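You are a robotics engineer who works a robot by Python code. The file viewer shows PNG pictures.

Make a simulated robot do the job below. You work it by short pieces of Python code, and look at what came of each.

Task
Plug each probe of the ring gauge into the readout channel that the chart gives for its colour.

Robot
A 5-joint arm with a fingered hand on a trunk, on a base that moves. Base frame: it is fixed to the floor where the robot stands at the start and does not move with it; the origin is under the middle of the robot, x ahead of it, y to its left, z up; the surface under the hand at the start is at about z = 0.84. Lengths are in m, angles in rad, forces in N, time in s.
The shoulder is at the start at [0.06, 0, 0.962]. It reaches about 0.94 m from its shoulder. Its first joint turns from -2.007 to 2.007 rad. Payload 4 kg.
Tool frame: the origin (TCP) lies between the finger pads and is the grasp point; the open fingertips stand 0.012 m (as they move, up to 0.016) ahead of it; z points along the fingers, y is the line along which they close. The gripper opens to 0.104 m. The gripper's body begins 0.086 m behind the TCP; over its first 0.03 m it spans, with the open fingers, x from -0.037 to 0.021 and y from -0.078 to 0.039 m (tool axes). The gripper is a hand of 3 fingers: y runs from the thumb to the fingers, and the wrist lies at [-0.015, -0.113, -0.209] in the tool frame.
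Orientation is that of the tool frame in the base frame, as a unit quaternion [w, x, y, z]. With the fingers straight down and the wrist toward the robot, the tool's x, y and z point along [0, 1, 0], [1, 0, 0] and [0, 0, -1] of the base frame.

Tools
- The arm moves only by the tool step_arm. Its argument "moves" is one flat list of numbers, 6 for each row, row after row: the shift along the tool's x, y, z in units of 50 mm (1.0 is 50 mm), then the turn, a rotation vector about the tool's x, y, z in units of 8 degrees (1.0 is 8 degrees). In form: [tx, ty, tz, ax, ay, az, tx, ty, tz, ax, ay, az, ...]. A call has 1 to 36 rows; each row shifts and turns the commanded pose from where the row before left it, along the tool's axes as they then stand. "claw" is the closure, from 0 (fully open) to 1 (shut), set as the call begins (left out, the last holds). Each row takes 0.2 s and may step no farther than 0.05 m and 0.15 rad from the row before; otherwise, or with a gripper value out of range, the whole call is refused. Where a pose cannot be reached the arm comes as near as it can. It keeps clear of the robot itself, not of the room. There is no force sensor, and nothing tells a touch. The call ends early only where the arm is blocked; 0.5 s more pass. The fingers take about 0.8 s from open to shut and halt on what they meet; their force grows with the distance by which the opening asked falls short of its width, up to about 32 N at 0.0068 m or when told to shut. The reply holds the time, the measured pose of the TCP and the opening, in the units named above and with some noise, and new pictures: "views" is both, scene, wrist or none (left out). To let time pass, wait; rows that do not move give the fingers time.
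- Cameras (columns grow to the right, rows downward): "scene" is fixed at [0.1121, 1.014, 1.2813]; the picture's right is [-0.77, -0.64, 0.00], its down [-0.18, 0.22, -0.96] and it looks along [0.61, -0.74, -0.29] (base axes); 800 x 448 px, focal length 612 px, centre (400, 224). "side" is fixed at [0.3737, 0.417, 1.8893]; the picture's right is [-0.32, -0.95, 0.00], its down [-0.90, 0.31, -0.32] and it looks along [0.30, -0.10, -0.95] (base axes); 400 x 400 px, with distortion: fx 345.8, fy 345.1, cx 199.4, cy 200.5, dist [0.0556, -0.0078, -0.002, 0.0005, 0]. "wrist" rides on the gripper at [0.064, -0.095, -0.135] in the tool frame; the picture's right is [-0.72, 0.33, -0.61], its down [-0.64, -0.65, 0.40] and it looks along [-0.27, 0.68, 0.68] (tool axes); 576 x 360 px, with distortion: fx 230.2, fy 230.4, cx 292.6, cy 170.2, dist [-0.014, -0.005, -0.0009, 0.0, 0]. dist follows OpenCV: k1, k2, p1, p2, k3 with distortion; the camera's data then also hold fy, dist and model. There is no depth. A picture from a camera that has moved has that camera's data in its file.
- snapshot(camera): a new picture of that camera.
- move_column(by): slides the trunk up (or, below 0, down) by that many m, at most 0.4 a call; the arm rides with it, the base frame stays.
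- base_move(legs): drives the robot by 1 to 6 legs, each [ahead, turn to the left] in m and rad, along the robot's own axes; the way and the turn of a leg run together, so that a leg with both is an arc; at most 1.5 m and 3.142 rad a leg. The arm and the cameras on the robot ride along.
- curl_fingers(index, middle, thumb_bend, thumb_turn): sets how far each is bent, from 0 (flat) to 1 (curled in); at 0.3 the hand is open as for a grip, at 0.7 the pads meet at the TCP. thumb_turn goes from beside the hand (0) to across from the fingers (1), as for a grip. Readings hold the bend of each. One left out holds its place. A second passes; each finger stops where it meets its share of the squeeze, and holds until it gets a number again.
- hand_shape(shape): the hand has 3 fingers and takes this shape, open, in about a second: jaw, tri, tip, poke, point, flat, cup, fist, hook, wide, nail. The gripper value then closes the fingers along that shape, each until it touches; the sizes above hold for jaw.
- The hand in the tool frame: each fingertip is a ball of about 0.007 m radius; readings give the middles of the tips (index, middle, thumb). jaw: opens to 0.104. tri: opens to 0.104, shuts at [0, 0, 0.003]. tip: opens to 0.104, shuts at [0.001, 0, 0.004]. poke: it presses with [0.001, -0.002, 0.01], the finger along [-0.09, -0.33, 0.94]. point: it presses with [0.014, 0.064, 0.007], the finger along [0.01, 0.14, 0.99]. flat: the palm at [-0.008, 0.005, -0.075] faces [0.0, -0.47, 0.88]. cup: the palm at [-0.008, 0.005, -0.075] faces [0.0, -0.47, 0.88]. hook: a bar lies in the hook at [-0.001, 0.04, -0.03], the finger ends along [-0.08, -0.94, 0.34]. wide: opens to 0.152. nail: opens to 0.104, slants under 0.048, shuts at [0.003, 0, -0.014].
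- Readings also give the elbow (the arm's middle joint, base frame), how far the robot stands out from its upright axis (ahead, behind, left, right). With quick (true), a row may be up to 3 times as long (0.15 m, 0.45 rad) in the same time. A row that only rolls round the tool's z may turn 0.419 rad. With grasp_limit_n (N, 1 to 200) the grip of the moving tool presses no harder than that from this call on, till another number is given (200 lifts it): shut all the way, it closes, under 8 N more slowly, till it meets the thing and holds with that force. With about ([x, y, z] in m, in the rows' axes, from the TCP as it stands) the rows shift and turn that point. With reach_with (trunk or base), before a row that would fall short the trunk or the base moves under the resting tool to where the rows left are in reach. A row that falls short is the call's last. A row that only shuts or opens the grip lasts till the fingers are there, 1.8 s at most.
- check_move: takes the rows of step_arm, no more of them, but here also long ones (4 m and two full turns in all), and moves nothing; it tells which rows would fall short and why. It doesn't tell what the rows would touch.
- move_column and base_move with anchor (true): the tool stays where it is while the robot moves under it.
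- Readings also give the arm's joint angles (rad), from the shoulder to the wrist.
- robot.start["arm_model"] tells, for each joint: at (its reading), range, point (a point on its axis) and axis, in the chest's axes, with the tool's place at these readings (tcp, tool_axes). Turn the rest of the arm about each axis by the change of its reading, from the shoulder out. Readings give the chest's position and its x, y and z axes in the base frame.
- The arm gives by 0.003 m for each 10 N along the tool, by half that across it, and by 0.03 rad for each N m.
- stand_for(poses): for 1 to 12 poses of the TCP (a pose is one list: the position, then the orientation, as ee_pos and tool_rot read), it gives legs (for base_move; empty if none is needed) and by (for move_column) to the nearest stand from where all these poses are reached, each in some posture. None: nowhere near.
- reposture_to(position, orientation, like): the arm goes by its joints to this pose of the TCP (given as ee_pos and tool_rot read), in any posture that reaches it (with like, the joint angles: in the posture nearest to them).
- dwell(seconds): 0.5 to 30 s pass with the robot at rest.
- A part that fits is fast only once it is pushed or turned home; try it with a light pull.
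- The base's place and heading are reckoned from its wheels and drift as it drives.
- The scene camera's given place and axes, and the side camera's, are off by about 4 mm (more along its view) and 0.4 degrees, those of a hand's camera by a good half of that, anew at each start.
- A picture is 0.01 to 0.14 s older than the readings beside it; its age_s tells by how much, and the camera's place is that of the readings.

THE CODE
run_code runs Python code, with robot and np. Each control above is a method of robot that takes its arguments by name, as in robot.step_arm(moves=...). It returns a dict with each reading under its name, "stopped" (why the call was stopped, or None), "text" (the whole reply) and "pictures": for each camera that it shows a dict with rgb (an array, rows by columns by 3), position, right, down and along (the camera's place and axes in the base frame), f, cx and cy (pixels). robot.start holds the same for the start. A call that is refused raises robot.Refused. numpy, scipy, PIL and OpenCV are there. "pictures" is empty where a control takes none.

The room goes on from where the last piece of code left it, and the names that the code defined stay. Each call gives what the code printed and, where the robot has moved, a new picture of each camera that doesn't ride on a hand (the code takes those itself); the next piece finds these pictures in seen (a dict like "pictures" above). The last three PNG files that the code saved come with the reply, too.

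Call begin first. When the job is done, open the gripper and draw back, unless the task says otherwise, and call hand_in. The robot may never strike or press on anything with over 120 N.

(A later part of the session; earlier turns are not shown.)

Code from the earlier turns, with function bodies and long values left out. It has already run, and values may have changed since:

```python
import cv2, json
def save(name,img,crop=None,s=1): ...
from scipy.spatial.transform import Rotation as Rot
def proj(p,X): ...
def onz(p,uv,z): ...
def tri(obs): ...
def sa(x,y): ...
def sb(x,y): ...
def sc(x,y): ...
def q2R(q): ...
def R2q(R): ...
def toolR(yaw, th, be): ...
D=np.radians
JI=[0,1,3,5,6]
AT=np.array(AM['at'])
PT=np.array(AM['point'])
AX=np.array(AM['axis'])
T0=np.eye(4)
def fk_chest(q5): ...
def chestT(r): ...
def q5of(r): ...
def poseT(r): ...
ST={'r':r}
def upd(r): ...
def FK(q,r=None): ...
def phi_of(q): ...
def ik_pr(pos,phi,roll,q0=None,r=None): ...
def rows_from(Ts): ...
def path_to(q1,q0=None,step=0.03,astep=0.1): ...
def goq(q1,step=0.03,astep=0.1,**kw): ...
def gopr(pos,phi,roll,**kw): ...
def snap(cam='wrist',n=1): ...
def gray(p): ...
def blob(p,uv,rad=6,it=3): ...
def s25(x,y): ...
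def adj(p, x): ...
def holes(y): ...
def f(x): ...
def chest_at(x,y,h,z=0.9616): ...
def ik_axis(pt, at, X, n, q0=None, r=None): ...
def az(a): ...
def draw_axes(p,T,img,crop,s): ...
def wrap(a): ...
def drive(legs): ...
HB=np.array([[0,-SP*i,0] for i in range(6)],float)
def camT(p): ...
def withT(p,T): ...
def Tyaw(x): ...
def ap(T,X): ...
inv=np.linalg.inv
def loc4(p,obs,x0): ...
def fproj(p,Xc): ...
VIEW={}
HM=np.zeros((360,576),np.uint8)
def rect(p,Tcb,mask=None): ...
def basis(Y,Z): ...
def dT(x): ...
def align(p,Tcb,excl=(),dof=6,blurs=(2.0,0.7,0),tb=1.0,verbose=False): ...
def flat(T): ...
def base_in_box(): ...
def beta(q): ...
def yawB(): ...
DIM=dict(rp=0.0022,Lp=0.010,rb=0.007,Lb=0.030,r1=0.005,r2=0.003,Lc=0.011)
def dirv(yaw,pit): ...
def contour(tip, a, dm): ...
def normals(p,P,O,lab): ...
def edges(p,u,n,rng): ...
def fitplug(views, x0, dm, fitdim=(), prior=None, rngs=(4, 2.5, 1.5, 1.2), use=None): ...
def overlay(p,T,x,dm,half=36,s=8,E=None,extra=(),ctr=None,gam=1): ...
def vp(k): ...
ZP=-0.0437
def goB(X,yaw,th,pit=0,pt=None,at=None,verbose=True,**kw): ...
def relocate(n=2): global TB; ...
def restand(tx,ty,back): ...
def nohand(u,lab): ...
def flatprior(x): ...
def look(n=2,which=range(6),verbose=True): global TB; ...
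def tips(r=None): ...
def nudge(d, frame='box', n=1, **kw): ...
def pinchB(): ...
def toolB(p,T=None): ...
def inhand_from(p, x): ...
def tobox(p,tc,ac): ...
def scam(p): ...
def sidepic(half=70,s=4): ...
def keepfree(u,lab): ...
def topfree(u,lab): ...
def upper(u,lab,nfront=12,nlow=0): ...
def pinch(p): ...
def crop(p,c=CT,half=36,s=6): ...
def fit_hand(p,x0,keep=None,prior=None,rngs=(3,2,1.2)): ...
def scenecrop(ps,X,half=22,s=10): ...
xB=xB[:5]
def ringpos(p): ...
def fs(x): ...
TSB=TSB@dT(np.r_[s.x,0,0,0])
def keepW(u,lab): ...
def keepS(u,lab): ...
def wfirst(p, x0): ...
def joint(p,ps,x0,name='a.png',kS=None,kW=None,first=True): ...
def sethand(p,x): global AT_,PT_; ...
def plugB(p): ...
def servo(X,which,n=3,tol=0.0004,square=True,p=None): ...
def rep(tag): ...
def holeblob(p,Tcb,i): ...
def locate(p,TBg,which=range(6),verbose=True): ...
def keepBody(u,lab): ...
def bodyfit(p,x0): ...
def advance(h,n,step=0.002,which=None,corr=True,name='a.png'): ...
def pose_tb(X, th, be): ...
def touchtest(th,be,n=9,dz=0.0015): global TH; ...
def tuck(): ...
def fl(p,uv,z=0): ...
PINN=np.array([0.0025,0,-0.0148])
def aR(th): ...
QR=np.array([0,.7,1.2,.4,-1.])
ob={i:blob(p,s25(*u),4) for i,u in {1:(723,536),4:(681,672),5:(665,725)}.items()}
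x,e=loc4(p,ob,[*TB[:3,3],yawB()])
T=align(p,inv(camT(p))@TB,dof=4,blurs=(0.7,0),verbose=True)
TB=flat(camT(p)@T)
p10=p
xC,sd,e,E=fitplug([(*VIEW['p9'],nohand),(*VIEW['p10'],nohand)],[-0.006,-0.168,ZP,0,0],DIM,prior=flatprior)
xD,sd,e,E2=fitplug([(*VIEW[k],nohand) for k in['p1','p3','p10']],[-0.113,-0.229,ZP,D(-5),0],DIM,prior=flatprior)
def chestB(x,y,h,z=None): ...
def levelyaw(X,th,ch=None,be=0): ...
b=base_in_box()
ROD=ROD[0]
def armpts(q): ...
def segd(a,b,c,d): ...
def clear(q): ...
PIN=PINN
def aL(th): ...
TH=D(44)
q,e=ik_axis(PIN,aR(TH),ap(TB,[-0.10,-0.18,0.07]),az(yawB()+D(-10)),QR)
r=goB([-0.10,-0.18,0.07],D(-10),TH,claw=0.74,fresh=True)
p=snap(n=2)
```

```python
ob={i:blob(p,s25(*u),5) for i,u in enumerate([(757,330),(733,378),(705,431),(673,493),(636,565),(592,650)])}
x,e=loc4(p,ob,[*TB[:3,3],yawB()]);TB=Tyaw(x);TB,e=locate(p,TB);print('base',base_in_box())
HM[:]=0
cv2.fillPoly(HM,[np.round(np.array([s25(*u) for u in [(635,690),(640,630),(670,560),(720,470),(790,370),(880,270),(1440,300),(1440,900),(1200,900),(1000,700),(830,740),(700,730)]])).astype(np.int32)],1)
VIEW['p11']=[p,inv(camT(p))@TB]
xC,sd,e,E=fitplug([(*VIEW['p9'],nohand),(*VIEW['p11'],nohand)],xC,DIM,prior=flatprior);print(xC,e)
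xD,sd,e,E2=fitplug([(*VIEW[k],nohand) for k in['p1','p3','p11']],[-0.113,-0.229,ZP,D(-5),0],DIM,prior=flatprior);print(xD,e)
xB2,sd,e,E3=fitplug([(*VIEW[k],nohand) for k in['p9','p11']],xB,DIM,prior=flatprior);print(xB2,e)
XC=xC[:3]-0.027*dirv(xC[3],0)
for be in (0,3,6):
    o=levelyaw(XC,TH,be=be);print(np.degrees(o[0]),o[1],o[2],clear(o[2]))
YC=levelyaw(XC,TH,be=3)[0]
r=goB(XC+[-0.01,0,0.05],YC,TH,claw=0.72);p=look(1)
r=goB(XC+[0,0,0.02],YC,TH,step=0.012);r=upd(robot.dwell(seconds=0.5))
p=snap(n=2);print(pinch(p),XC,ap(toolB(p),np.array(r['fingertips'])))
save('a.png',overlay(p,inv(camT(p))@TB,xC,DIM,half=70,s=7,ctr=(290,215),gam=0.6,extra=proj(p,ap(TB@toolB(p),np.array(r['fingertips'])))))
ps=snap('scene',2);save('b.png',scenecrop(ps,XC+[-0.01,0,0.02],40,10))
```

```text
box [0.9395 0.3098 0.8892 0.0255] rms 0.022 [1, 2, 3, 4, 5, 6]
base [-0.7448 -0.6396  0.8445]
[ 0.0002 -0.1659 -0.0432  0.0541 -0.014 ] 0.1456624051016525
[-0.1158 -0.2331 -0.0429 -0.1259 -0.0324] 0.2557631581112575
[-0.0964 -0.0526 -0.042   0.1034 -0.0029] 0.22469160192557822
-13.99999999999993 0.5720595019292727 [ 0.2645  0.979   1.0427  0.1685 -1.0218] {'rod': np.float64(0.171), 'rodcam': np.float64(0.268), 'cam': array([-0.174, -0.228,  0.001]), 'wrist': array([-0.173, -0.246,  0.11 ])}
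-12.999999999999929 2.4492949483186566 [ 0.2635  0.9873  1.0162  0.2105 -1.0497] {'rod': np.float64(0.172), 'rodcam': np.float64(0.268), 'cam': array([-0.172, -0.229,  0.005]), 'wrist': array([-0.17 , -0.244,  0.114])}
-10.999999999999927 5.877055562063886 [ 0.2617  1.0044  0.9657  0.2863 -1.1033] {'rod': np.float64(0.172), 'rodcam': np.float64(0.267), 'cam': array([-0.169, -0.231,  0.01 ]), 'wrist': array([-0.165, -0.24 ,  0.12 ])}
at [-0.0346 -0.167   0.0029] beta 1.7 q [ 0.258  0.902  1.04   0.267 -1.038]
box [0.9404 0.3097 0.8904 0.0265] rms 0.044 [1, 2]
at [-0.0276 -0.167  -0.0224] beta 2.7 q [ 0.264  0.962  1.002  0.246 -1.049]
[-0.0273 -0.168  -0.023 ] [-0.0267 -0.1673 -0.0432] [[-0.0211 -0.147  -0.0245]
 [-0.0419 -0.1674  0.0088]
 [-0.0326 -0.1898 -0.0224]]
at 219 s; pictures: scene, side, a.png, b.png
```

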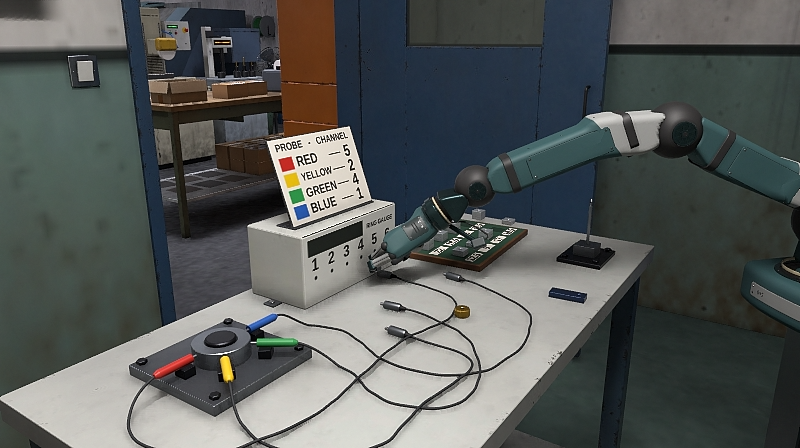

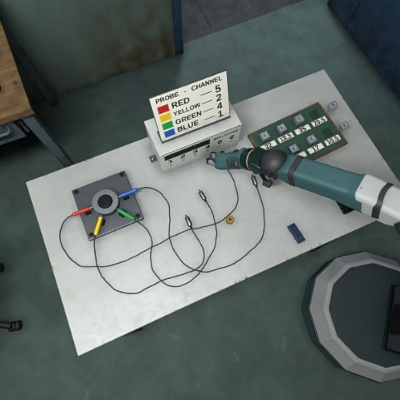

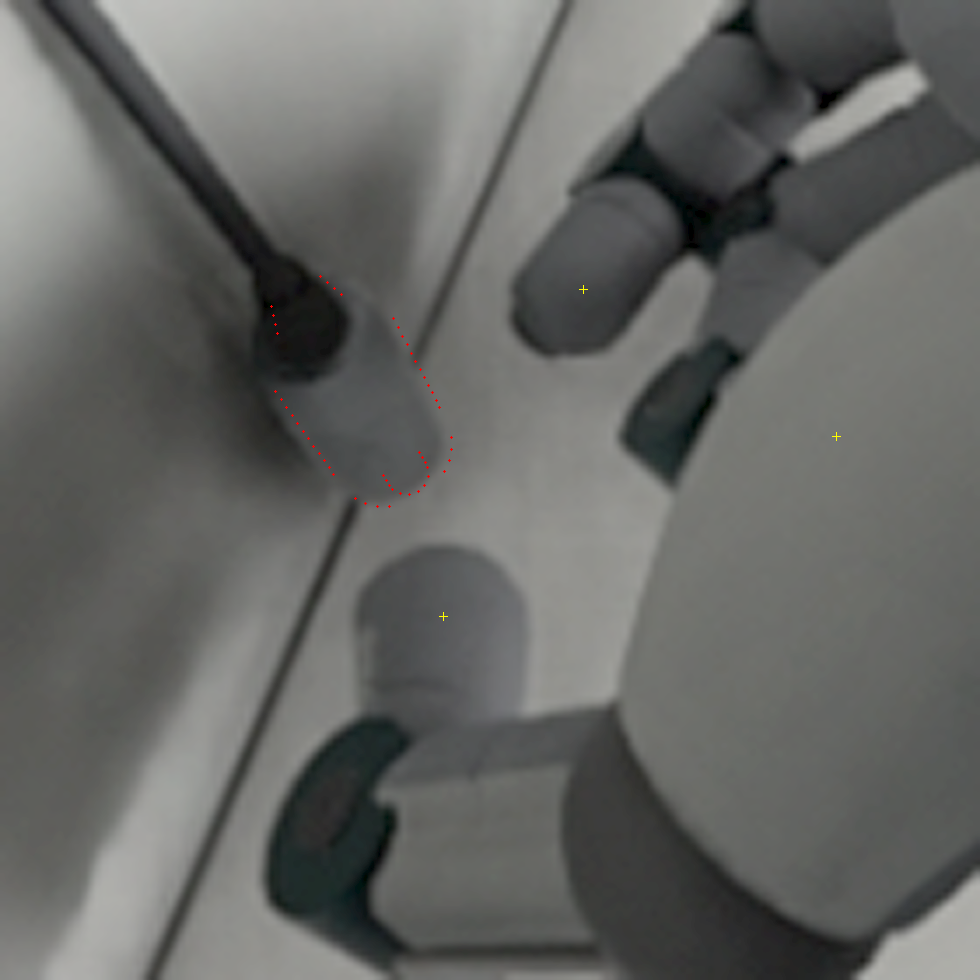

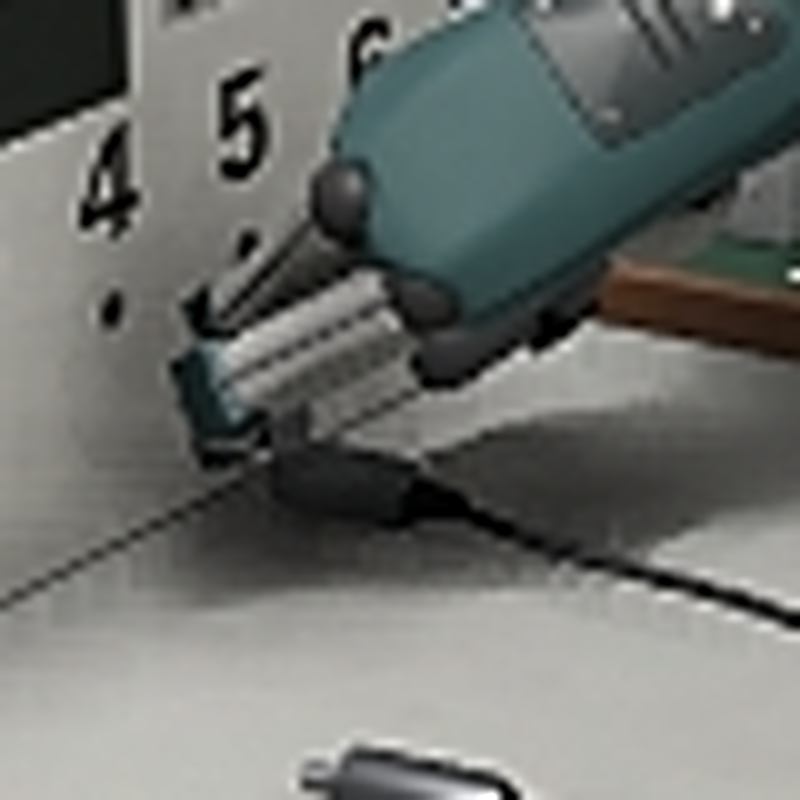

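```python
def bootpos(p,uv,rad=9):
    g=gray(p);u=np.array(uv,float)
    for it in range(5):
        x0,y0=np.round(u).astype(int);yy,xx=np.mgrid[y0-rad-2:y0+rad+3,x0-rad-2:x0+rad+3];sub=g[yy,xx];d=np.hypot(xx-u[0],yy-u[1])
        mn=np.percentile(sub[d<rad],8);w_=np.clip((mn+14-sub)/8,0,1)*(d<rad);u=np.array([(w_*xx).sum(),(w_*yy).sum()])/w_.sum()
    return u
def fkB(pt=None): return ap(inv(TB)@FK(q5of(ST['r'])),PIN if pt is None else pt)
def bootuv(p,x): return proj(p,ap(TB,x[:3]-0.043*dirv(x[3],x[4])))
def settle(): return upd(robot.dwell(seconds=0.5))
r=nudge(XC+[0,0,0.006]-pinch(p),n=3);ims=[]
for i in range(6):
    r=settle();p=snap();print(i,np.round(pinch(p)*1e3,1),np.round(fkB()*1e3,1),np.round(bootpos(p,bootuv(p,xC)),2),r['fingertips'][0],r['fingertips'][2])
    if i<5: nudge([0,0,-0.001])
save('a.png',overlay(p,inv(camT(p))@TB,xC,DIM,half=60,s=8,ctr=(290,215),gam=0.6))
```

```text
0 [ -26.1 -166.6  -35.7] [ -26.4 -166.7  -35.3] [278.65 195.16] [0.002, 0.0219, -0.0134] [0.0029, -0.0224, -0.0147]
1 [ -25.7 -166.7  -37.4] [ -26.4 -166.8  -36.8] [280.05 195.63] [0.002, 0.0219, -0.0134] [0.0029, -0.0224, -0.0147]
2 [ -25.8 -167.3  -39.3] [ -26.7 -167.   -39.4] [283.13 196.28] [0.002, 0.0219, -0.0134] [0.0029, -0.0224, -0.0147]
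3 [ -26.2 -167.7  -39.8] [ -27.5 -167.5  -40.1] [283.87 196.36] [0.002, 0.0219, -0.0134] [0.0029, -0.0224, -0.0147]
4 [ -26.2 -167.8  -40. ] [ -28.3 -166.1  -41.4] [285.22 197.7 ] [0.002, 0.0219, -0.0134] [0.0029, -0.0224, -0.0147]
5 [ -25.3 -167.8  -41.4] [ -27.3 -167.3  -41.9] [286.76 196.87] [0.002, 0.0219, -0.0134] [0.0029, -0.0224, -0.0147]
at 226 s; pictures: scene, side, a.png
```

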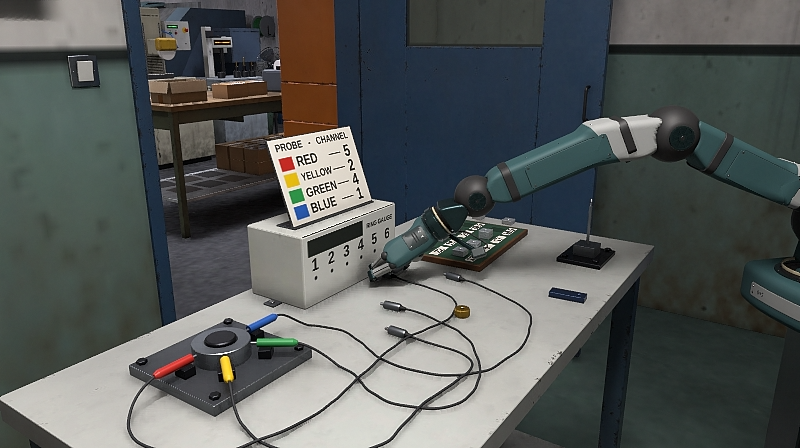

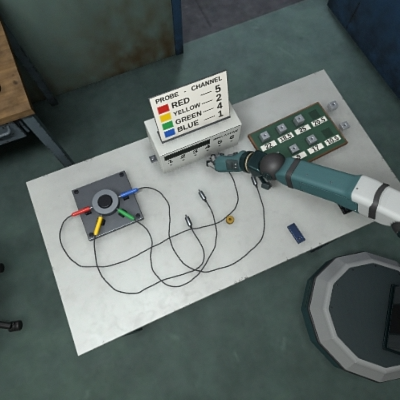

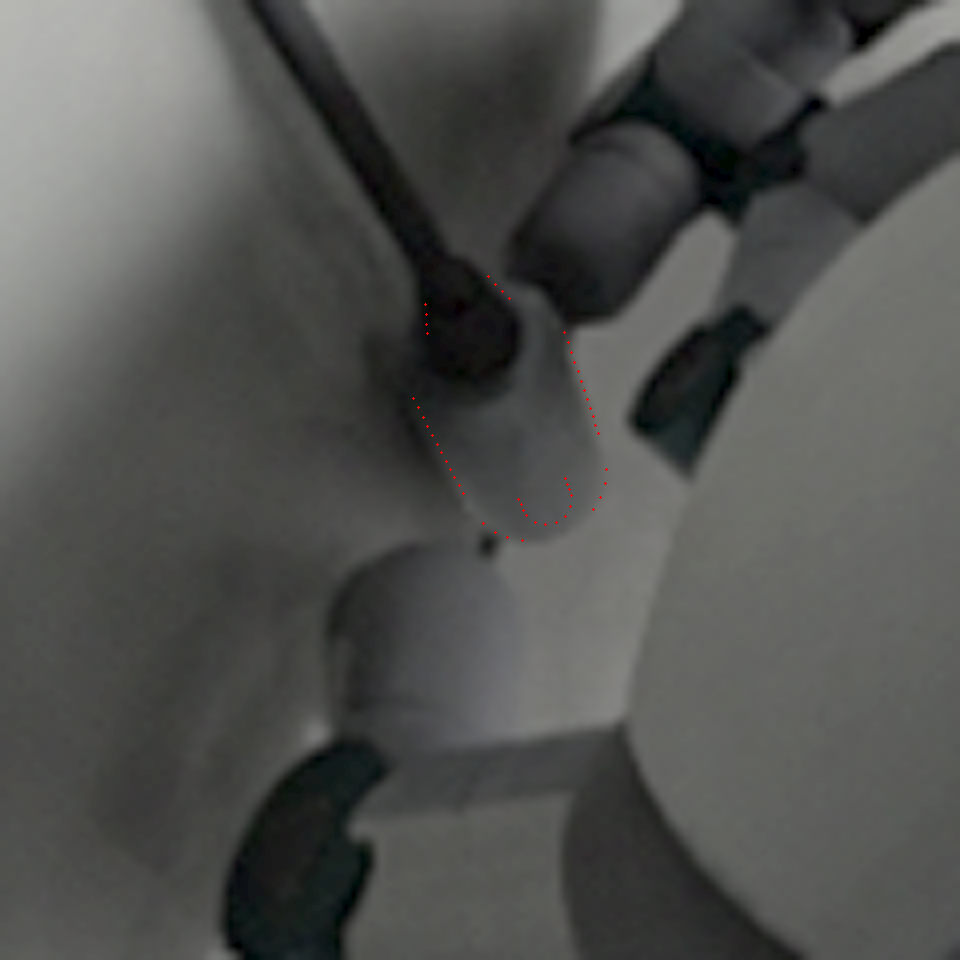

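```python
def touchdown(x,nmax=6,thr=0.55):
    p=snap();u0=bootpos(p,bootuv(p,x));st=0
    for i in range(nmax):
        nudge([0,0,-0.001]);r=settle();p=snap();u=bootpos(p,u0)
        print(i,np.round(pinch(p)*1e3,1),np.round(fkB()*1e3,1),np.round(u,2),r['fingertips'][0],r['fingertips'][2])
        st=st+1 if u[0]-u0[0]<thr else 0;u0=u
        if st>=2: break
    return p
p=touchdown(xC,4)
save('a.png',overlay(p,inv(camT(p))@TB,xC,DIM,half=60,s=8,ctr=(290,215),gam=0.6))
ps=snap('scene',2);save('b.png',scenecrop(ps,XC+[-0.01,0,0.02],40,10))
```

```text
0 [ -27.1 -167.4  -41.7] [ -26.7 -166.8  -41.9] [287.54 197.53] [0.0016, 0.0213, -0.0141] [0.0029, -0.0224, -0.0147]
1 [ -27.4 -167.3  -41.7] [ -26.9 -167.1  -42.5] [287.71 197.21] [0.0016, 0.0213, -0.0141] [0.0029, -0.0224, -0.0147]
2 [ -27.6 -168.1  -41.4] [ -27.3 -167.2  -42.7] [287.96 197.32] [0.0023, 0.0219, -0.014] [0.0029, -0.0224, -0.0147]
at 229 s; pictures: scene, side, a.png, b.png
```

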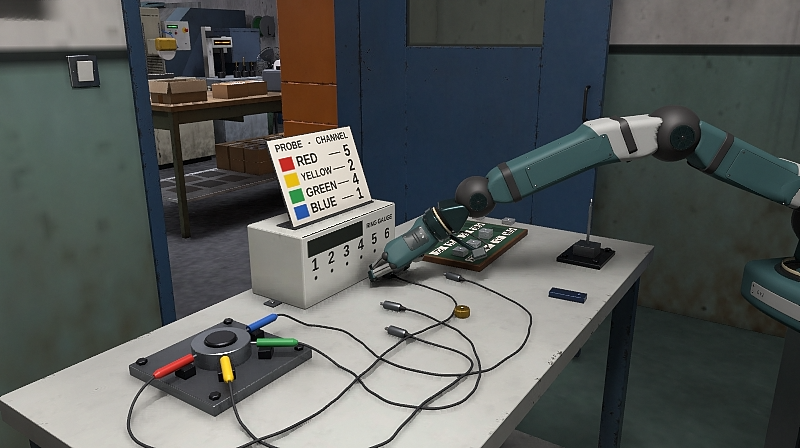

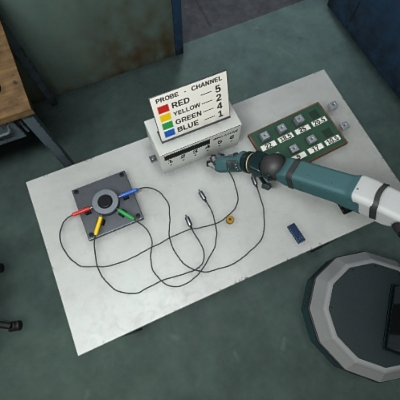

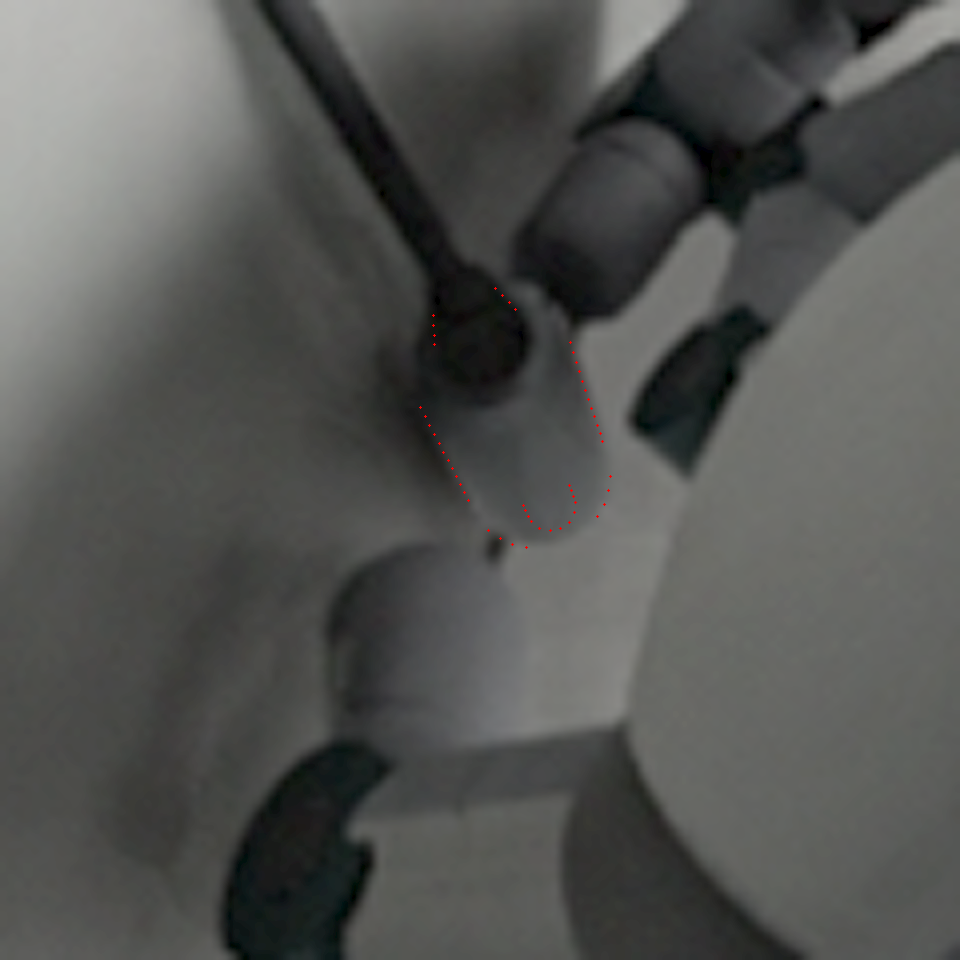

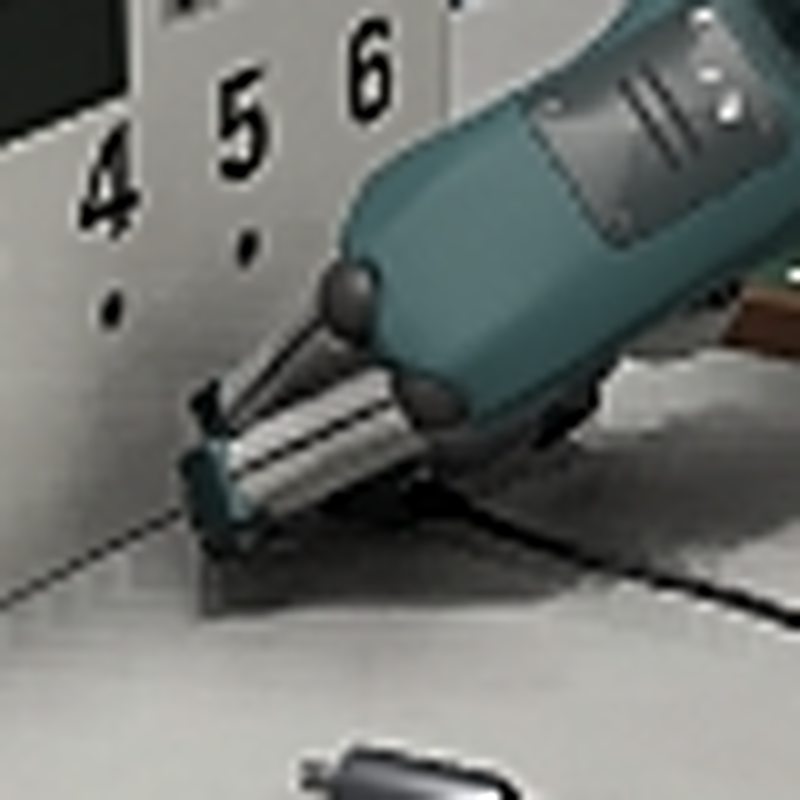

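```python
def gcrop(p,c=(295,208),half=36,s=6,gam=0.55):
    im=p.get('f32',p['rgb']).astype(np.float32)[c[1]-half:c[1]+half,c[0]-half:c[0]+half]
    im=cv2.resize(im,None,fx=s,fy=s,interpolation=cv2.INTER_CUBIC);hi=np.percentile(im,99)
    return (255*np.clip(im/hi,0,1)**gam).astype(np.uint8)
def sheet(name,ims,n=3):
    ims=list(ims)
    while len(ims)%n: ims.append(ims[0]*0)
    save(name,np.vstack([np.hstack(ims[i:i+n]) for i in range(0,len(ims),n)]))
r=nudge([0,0,0.001])
r=upd(robot.step_arm(moves=[0]*6,claw=1.0,grasp_limit_n=5));r=upd(robot.dwell(seconds=1.2))
p=snap(n=2);ims=[gcrop(p)];print(r['fingertips'],r['gripper_width'])
for d in ([0,0,0.003],[-0.002,0,0.003],[-0.004,0,0.003]):
    r=nudge(d);r=settle();p=snap(n=2);ims.append(gcrop(p));print(np.round(pinch(p)*1e3,1),r['fingertips'],r['gripper_width'])
sheet('a.png',ims,2)
```

```text
[[0.0046, 0.007, -0.014], [-0.0088, -0.003, -0.0559], [0.003, -0.0177, -0.0147]] 0.0091
[ -26.8 -166.6  -40. ] [[0.0046, 0.0072, -0.0133], [-0.0083, -0.0042, -0.0546], [0.0018, -0.0179, -0.0153]] 0.0094
[ -29.4 -167.9  -36.6] [[0.0046, 0.0072, -0.0133], [-0.0083, -0.0042, -0.0546], [0.0014, -0.0179, -0.0154]] 0.0095
[ -33.1 -168.6  -34.1] [[0.0046, 0.0072, -0.0133], [-0.0083, -0.0042, -0.0546], [0.0014, -0.0179, -0.0154]] 0.0095
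at 235 s; pictures: scene, side, a.png
```

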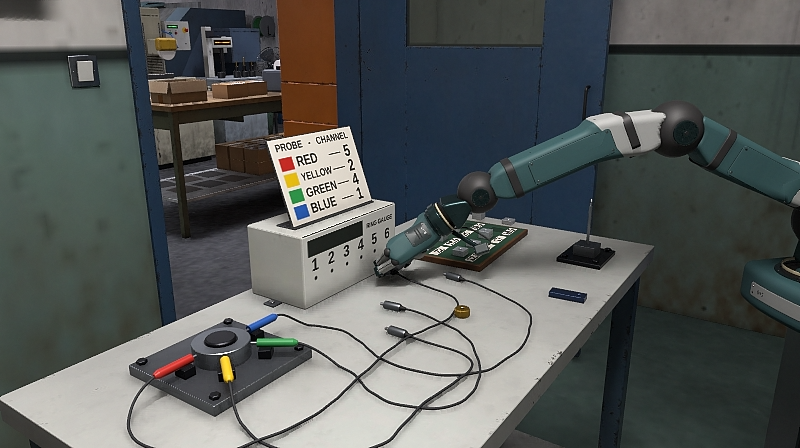

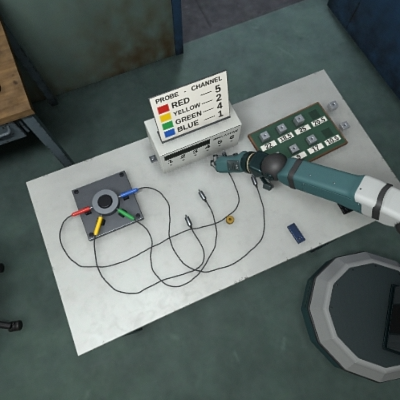

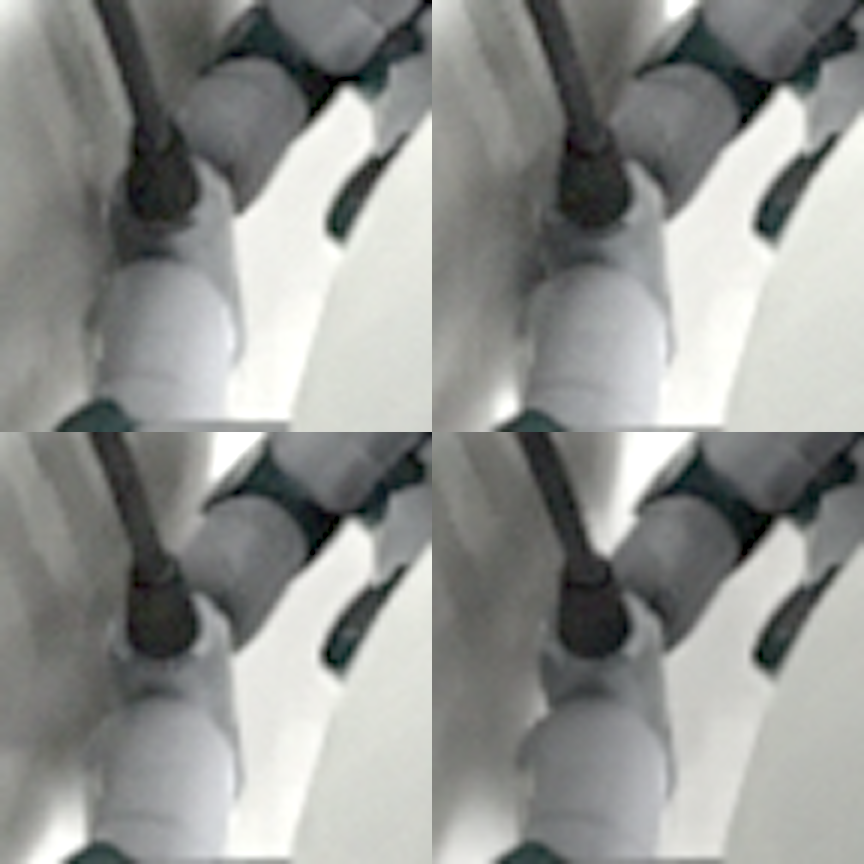

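```python
ims=[]
for F in (10,16):
    r=upd(robot.step_arm(moves=[0]*6,claw=1.0,grasp_limit_n=F))
    for k in range(2):
        r=upd(robot.dwell(seconds=2));p=snap(n=2);ims.append(gcrop(p));print(F,r['fingertips'],r['gripper_width'],bootpos(p,(286,203)))
sheet('a.png',ims,2)
```

```text
10 [[0.0046, 0.0072, -0.0133], [-0.0086, -0.0029, -0.0556], [0.0025, -0.018, -0.0152]] 0.0082 [284.914  201.7192]
10 [[0.0046, 0.0072, -0.0133], [-0.0086, -0.0029, -0.0556], [0.0025, -0.018, -0.0152]] 0.0082 [284.9538 201.8075]
16 [[0.0046, 0.0072, -0.0133], [-0.0091, -0.003, -0.0576], [0.0024, -0.0175, -0.015]] 0.007 [284.8849 200.7326]
16 [[0.0046, 0.0072, -0.0133], [-0.0091, -0.003, -0.0576], [0.0024, -0.0175, -0.015]] 0.007 [284.9316 200.8429]
at 245 s; pictures: scene, side, a.png
```

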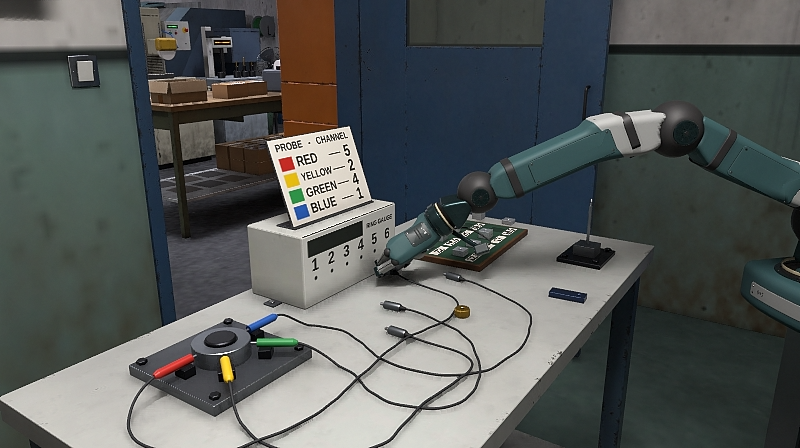

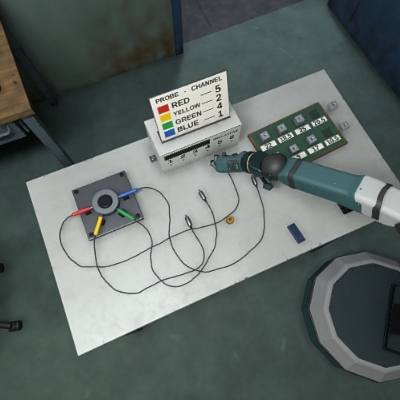

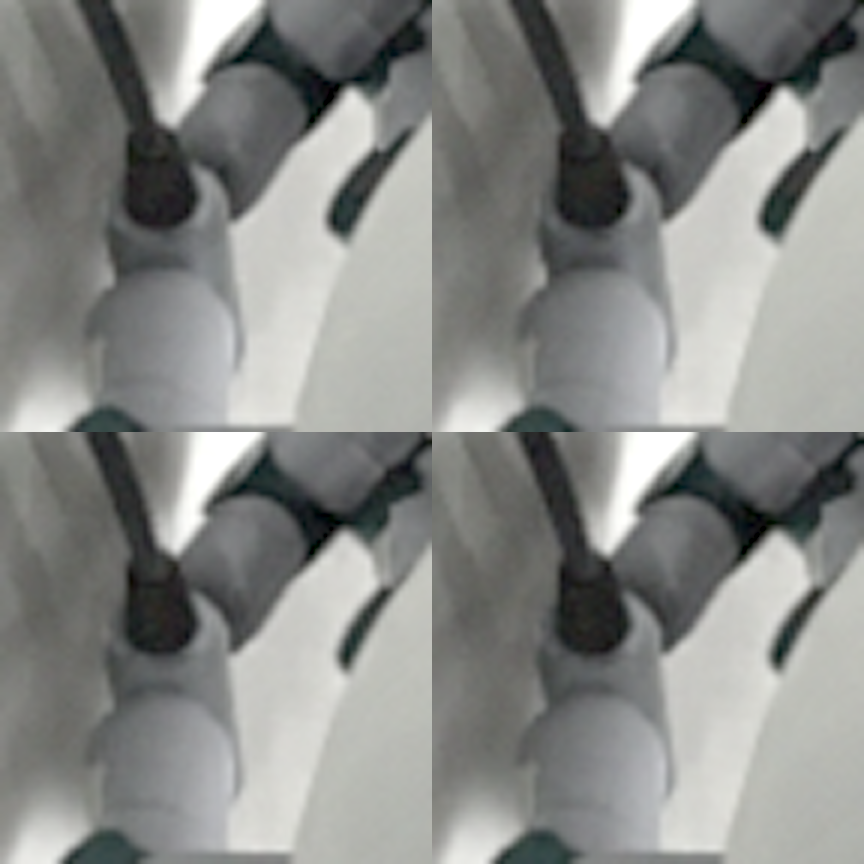

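```python
def circ(x,s,r,n=48):
    a=dirv(x[3],x[4]);e1=np.cross(a,[0,0,1.]);e1/=np.linalg.norm(e1);e2=np.cross(a,e1);t=np.linspace(0,2*np.pi,n,endpoint=False)
    return x[:3]-a*s+r*(np.cos(t)[:,None]*e1+np.sin(t)[:,None]*e2)
def ovl2(p,T,x,prof,half=36,s=10,ctr=None,gam=0.6,extra=(),n=40):
    U=[fproj(p,ap(T,circ(x,a,b,n))) for a,b in prof];c=np.round(np.vstack(U).mean(0) if ctr is None else ctr).astype(int)
    pp={'rgb':np.pad(p.get('f32',p['rgb']),((99,99),(99,99),(0,0)),mode='edge')}
    im=gcrop(pp,c+99,half,s,gam).copy()
    for u,col in zip(U,[(255,0,0),(0,160,255),(0,255,0),(255,0,255),(255,128,0),(0,255,255)]*2):
        for q in u: cv2.circle(im,tuple(int(round(v)) for v in (q-c+half+.5)*s-.5),1,col,-1)
    for q in extra: cv2.drawMarker(im,tuple(int(round(v)) for v in (np.array(q)-c+half+.5)*s-.5),(255,255,0),cv2.MARKER_CROSS,10,1)
    return im
PROF=[(0.0025,0.0025),(0.0105,0.007),(0.038,0.007),(0.040,0.0048),(0.052,0.0027)]
ims=[]
for k,x_ in [('p11',xD),('p7',xB),('p3',xC*0+np.array([-0.0912,-0.131,-0.0433,0.1408,-0.0189])),('p5',xB)]:
    x1=fitplug([(*VIEW[k],lambda u,lab:lab!=3)],x_,DIM,prior=lambda x:np.array([(x[2]-x_[2])/0.0001,(x[4]-0)/0.01]))[0]
    ims.append(ovl2(*VIEW[k],x1,PROF,half=46,s=8))
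sheet('a.png',ims,2)
```

```text
at 245 s; pictures: a.png
```

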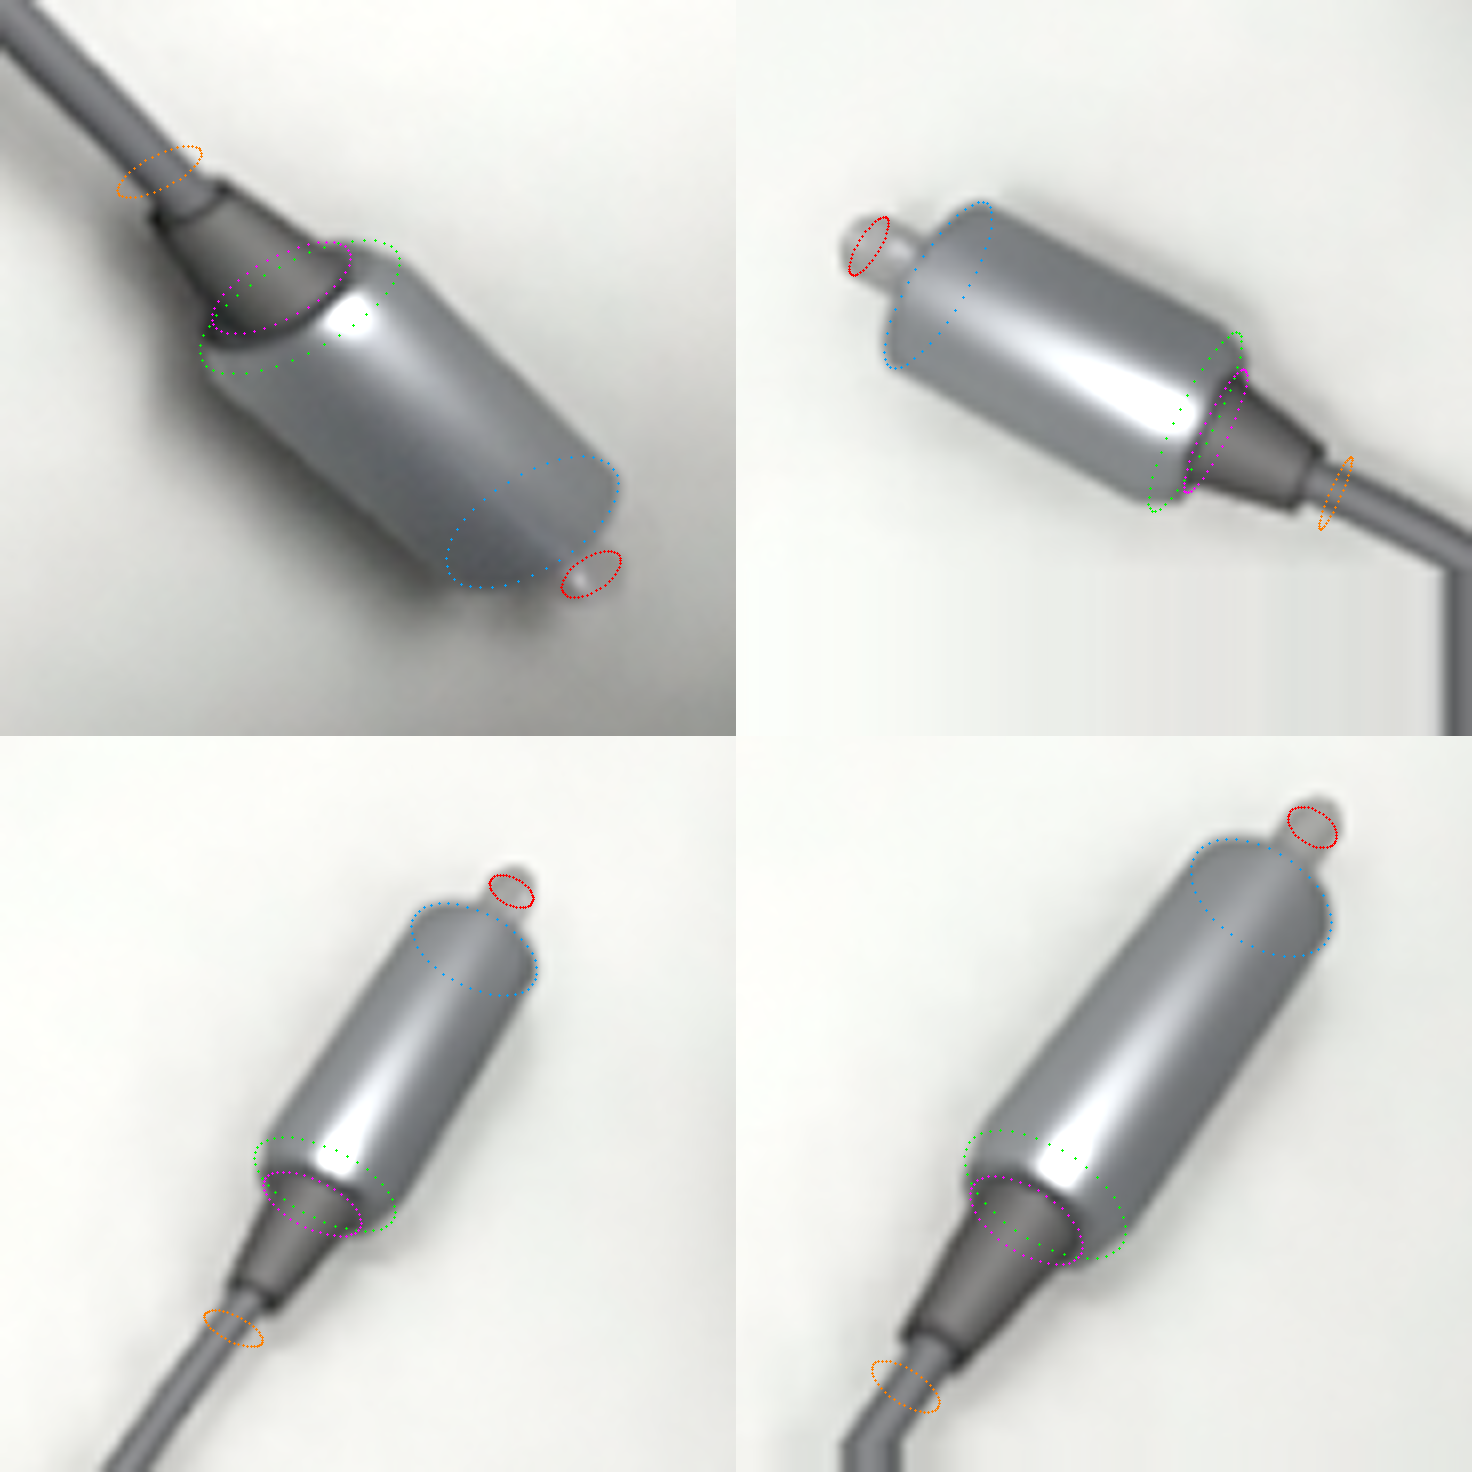

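```python
PROF=[(0.0025,0.0025),(0.0103,0.007),(0.037,0.007),(0.0396,0.005),(0.0493,0.0026)]
DIM.update(Lp=0.0103,Lb=0.0293,r1=0.005,r2=0.0026,Lc=0.0097)
PC_=np.array([0.0035,-0.005,-0.014]);AT_=aR(TH);PT_=PC_+0.027*AT_+0.002*np.array([np.sin(TH),0,np.cos(TH)])
r=nudge([-0.018,0,0.01],n=4)
r=goB(HB[4]+[-0.025,0,0],0,TH,pt=PT_,at=AT_,step=0.008,astep=0.03);r=settle()
p=look(3);ps=snap('scene',3);x0=plugB(p);print(x0,r['fingertips'])
save('a.png',np.hstack([ovl2(p,inv(camT(p))@TB,x0,PROF,half=38,s=10),ovl2(ps,TSB,x0,PROF,half=19,s=20,n=16)]))
save('b.png',p['rgb'],None,2.5)
```

```text
at [-0.0241 -0.1699  0.0008] beta 18.7 q [ 0.232  0.949  0.887  0.559 -1.337]
Traceback (most recent call last):
  File "code54", line 7, in <module>
    p=look(3);ps=snap('scene',3);x0=plugB(p);print(x0,r['fingertips'])
  File "code20", line 7, in look
    p=snap(n=n);TB,e=locate(p,TB,which,verbose=verbose);return p
                     ~~~~~~^^^^^^^^^^^^^^^^^^^^^^^^^^^^
  File "code39", line 21, in locate
    assert len(ob)>=2,('too few holes',ob)
           ^^^^^^^^^^
AssertionError: ('too few holes', {5: array([260.8736, 289.1786])})
at 249 s; pictures: scene, side
```

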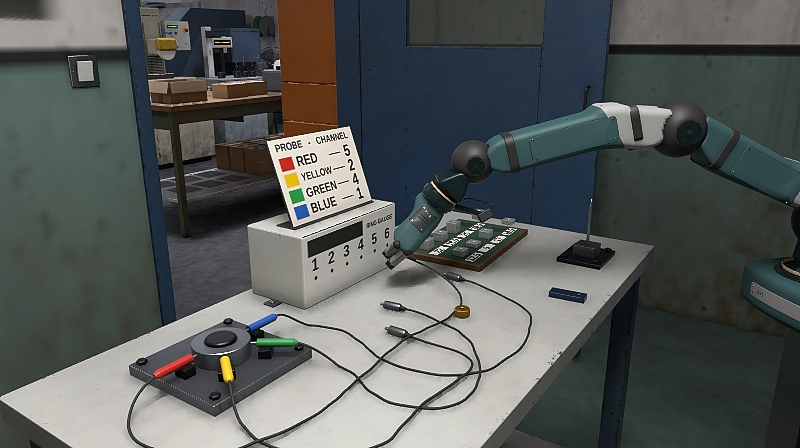

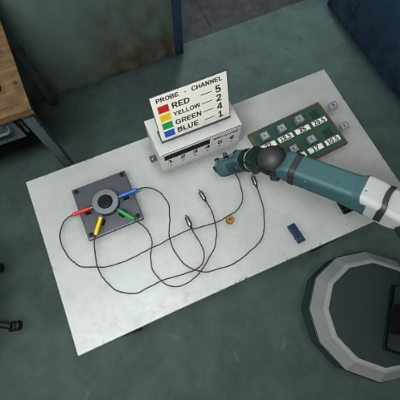

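```python
p=snap(n=3);ps=snap('scene',3);x0=plugB(p);print(x0,r['fingertips'])
save('a.png',np.hstack([ovl2(p,inv(camT(p))@TB,x0,PROF,half=38,s=10),ovl2(ps,TSB,x0,PROF,half=19,s=20,n=16)]))
im=cv2.resize(p['rgb'],None,fx=2.5,fy=2.5,interpolation=cv2.INTER_CUBIC)
for u in proj(p,ap(TB,HB)): cv2.circle(im,tuple(int(v) for v in (u+.5)*2.5),2,(255,255,0),-1)
save('b.png',im)
```

```text
[-0.0235 -0.1686  0.0008 -0.0021  0.0027] [[0.0051, 0.007, -0.0133], [-0.0091, -0.003, -0.0576], [0.0024, -0.0175, -0.015]]
at 249 s; pictures: a.png, b.png
```

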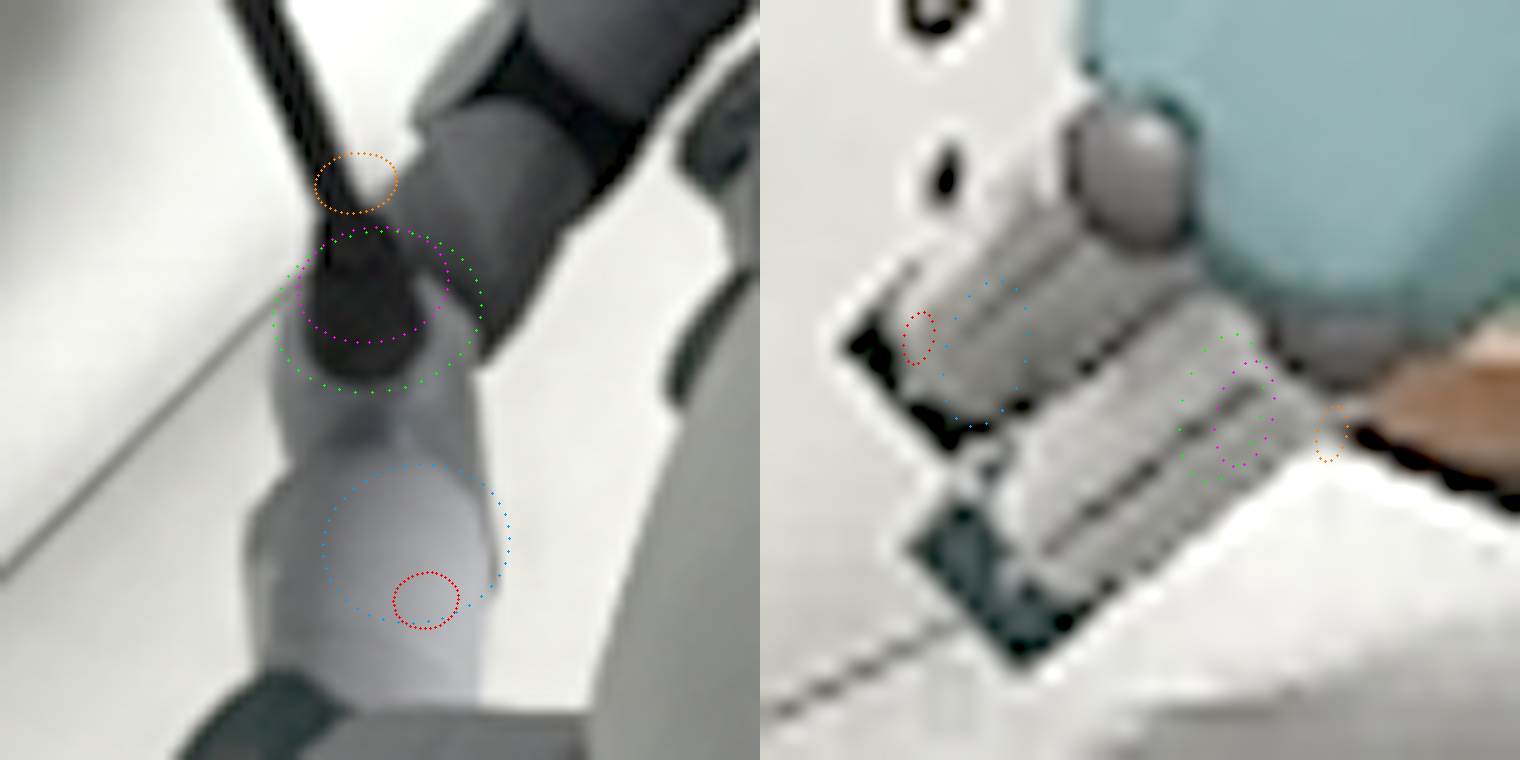

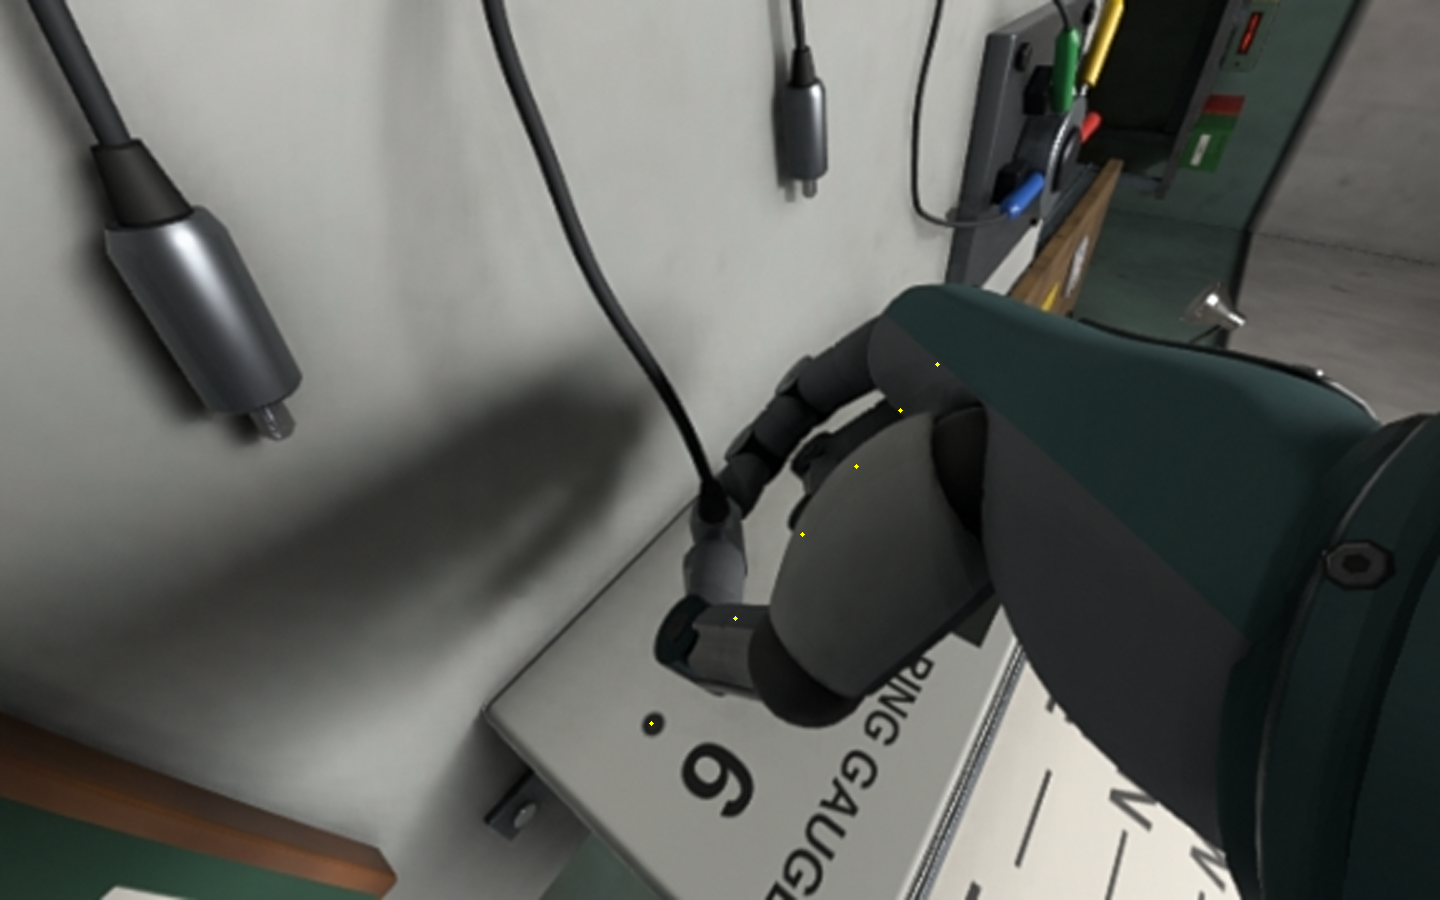

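```python
r=goB([-0.075,-0.168,0.06],0,TH,pt=PT_,at=AT_,step=0.008,astep=0.03)
def held(): return np.round(fkB(PT_)*1e3,1)
def adrive(legs):
    try:
        r=upd(robot.base_move(legs=[[float(a),float(b)] for a,b in legs],anchor=True))
    except robot.Refused as e:
        print('refused',e);return None
    print('base',base_in_box(),r['stopped'],'tip',held(),r['fingertips'][0],r['fingertips'][2]);return r
print(held(),base_in_box())
r=adrive([[-0.04,0]])
if r is not None: print(r['text'])
```

```text
at [-0.0752 -0.1681  0.0605] beta 16.2 q [ 0.194  0.728  1.119  0.534 -1.293]
[ -76.4 -167.9   59.2] [-0.7463 -0.6388  0.8435]
base [-0.7737 -0.6673  0.8405] None tip [ -74.7 -168.7   59.6] [0.0051, 0.007, -0.0133] [0.0032, -0.0172, -0.0139]
time_s: 253.2
ee_pos: [0.8545, 0.1422, 0.9437]
tool_rot: [0.371, -0.067, 0.918, -0.124]
gripper_width: 0.0064
shape: nail
bend: [0.75, 1.0, 0.5, 1.0]
fingertips: [[0.0051, 0.007, -0.0133], [-0.0091, -0.003, -0.0576], [0.0032, -0.0172, -0.0139]]
joint angles: [0.185, 0.894, 0.0, 0.826, 0.0, 0.656, -1.285]
elbow: [0.4456, -0.1522, 1.1465]
trunk travel left (down, up): [-0.475, 0.515]
robot x, y, heading: [0.1846, -0.3779, 0.867]
stands out: [0.859, 0.286, 0.326, 0.326]
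chest position: [0.1846, -0.3785, 0.9621]
chest axes: [[0.6474, 0.7621, 0.0], [-0.7621, 0.6474, 0.0], [0.0, 0.0, 1.0]]
at 253 s; pictures: scene, side
```

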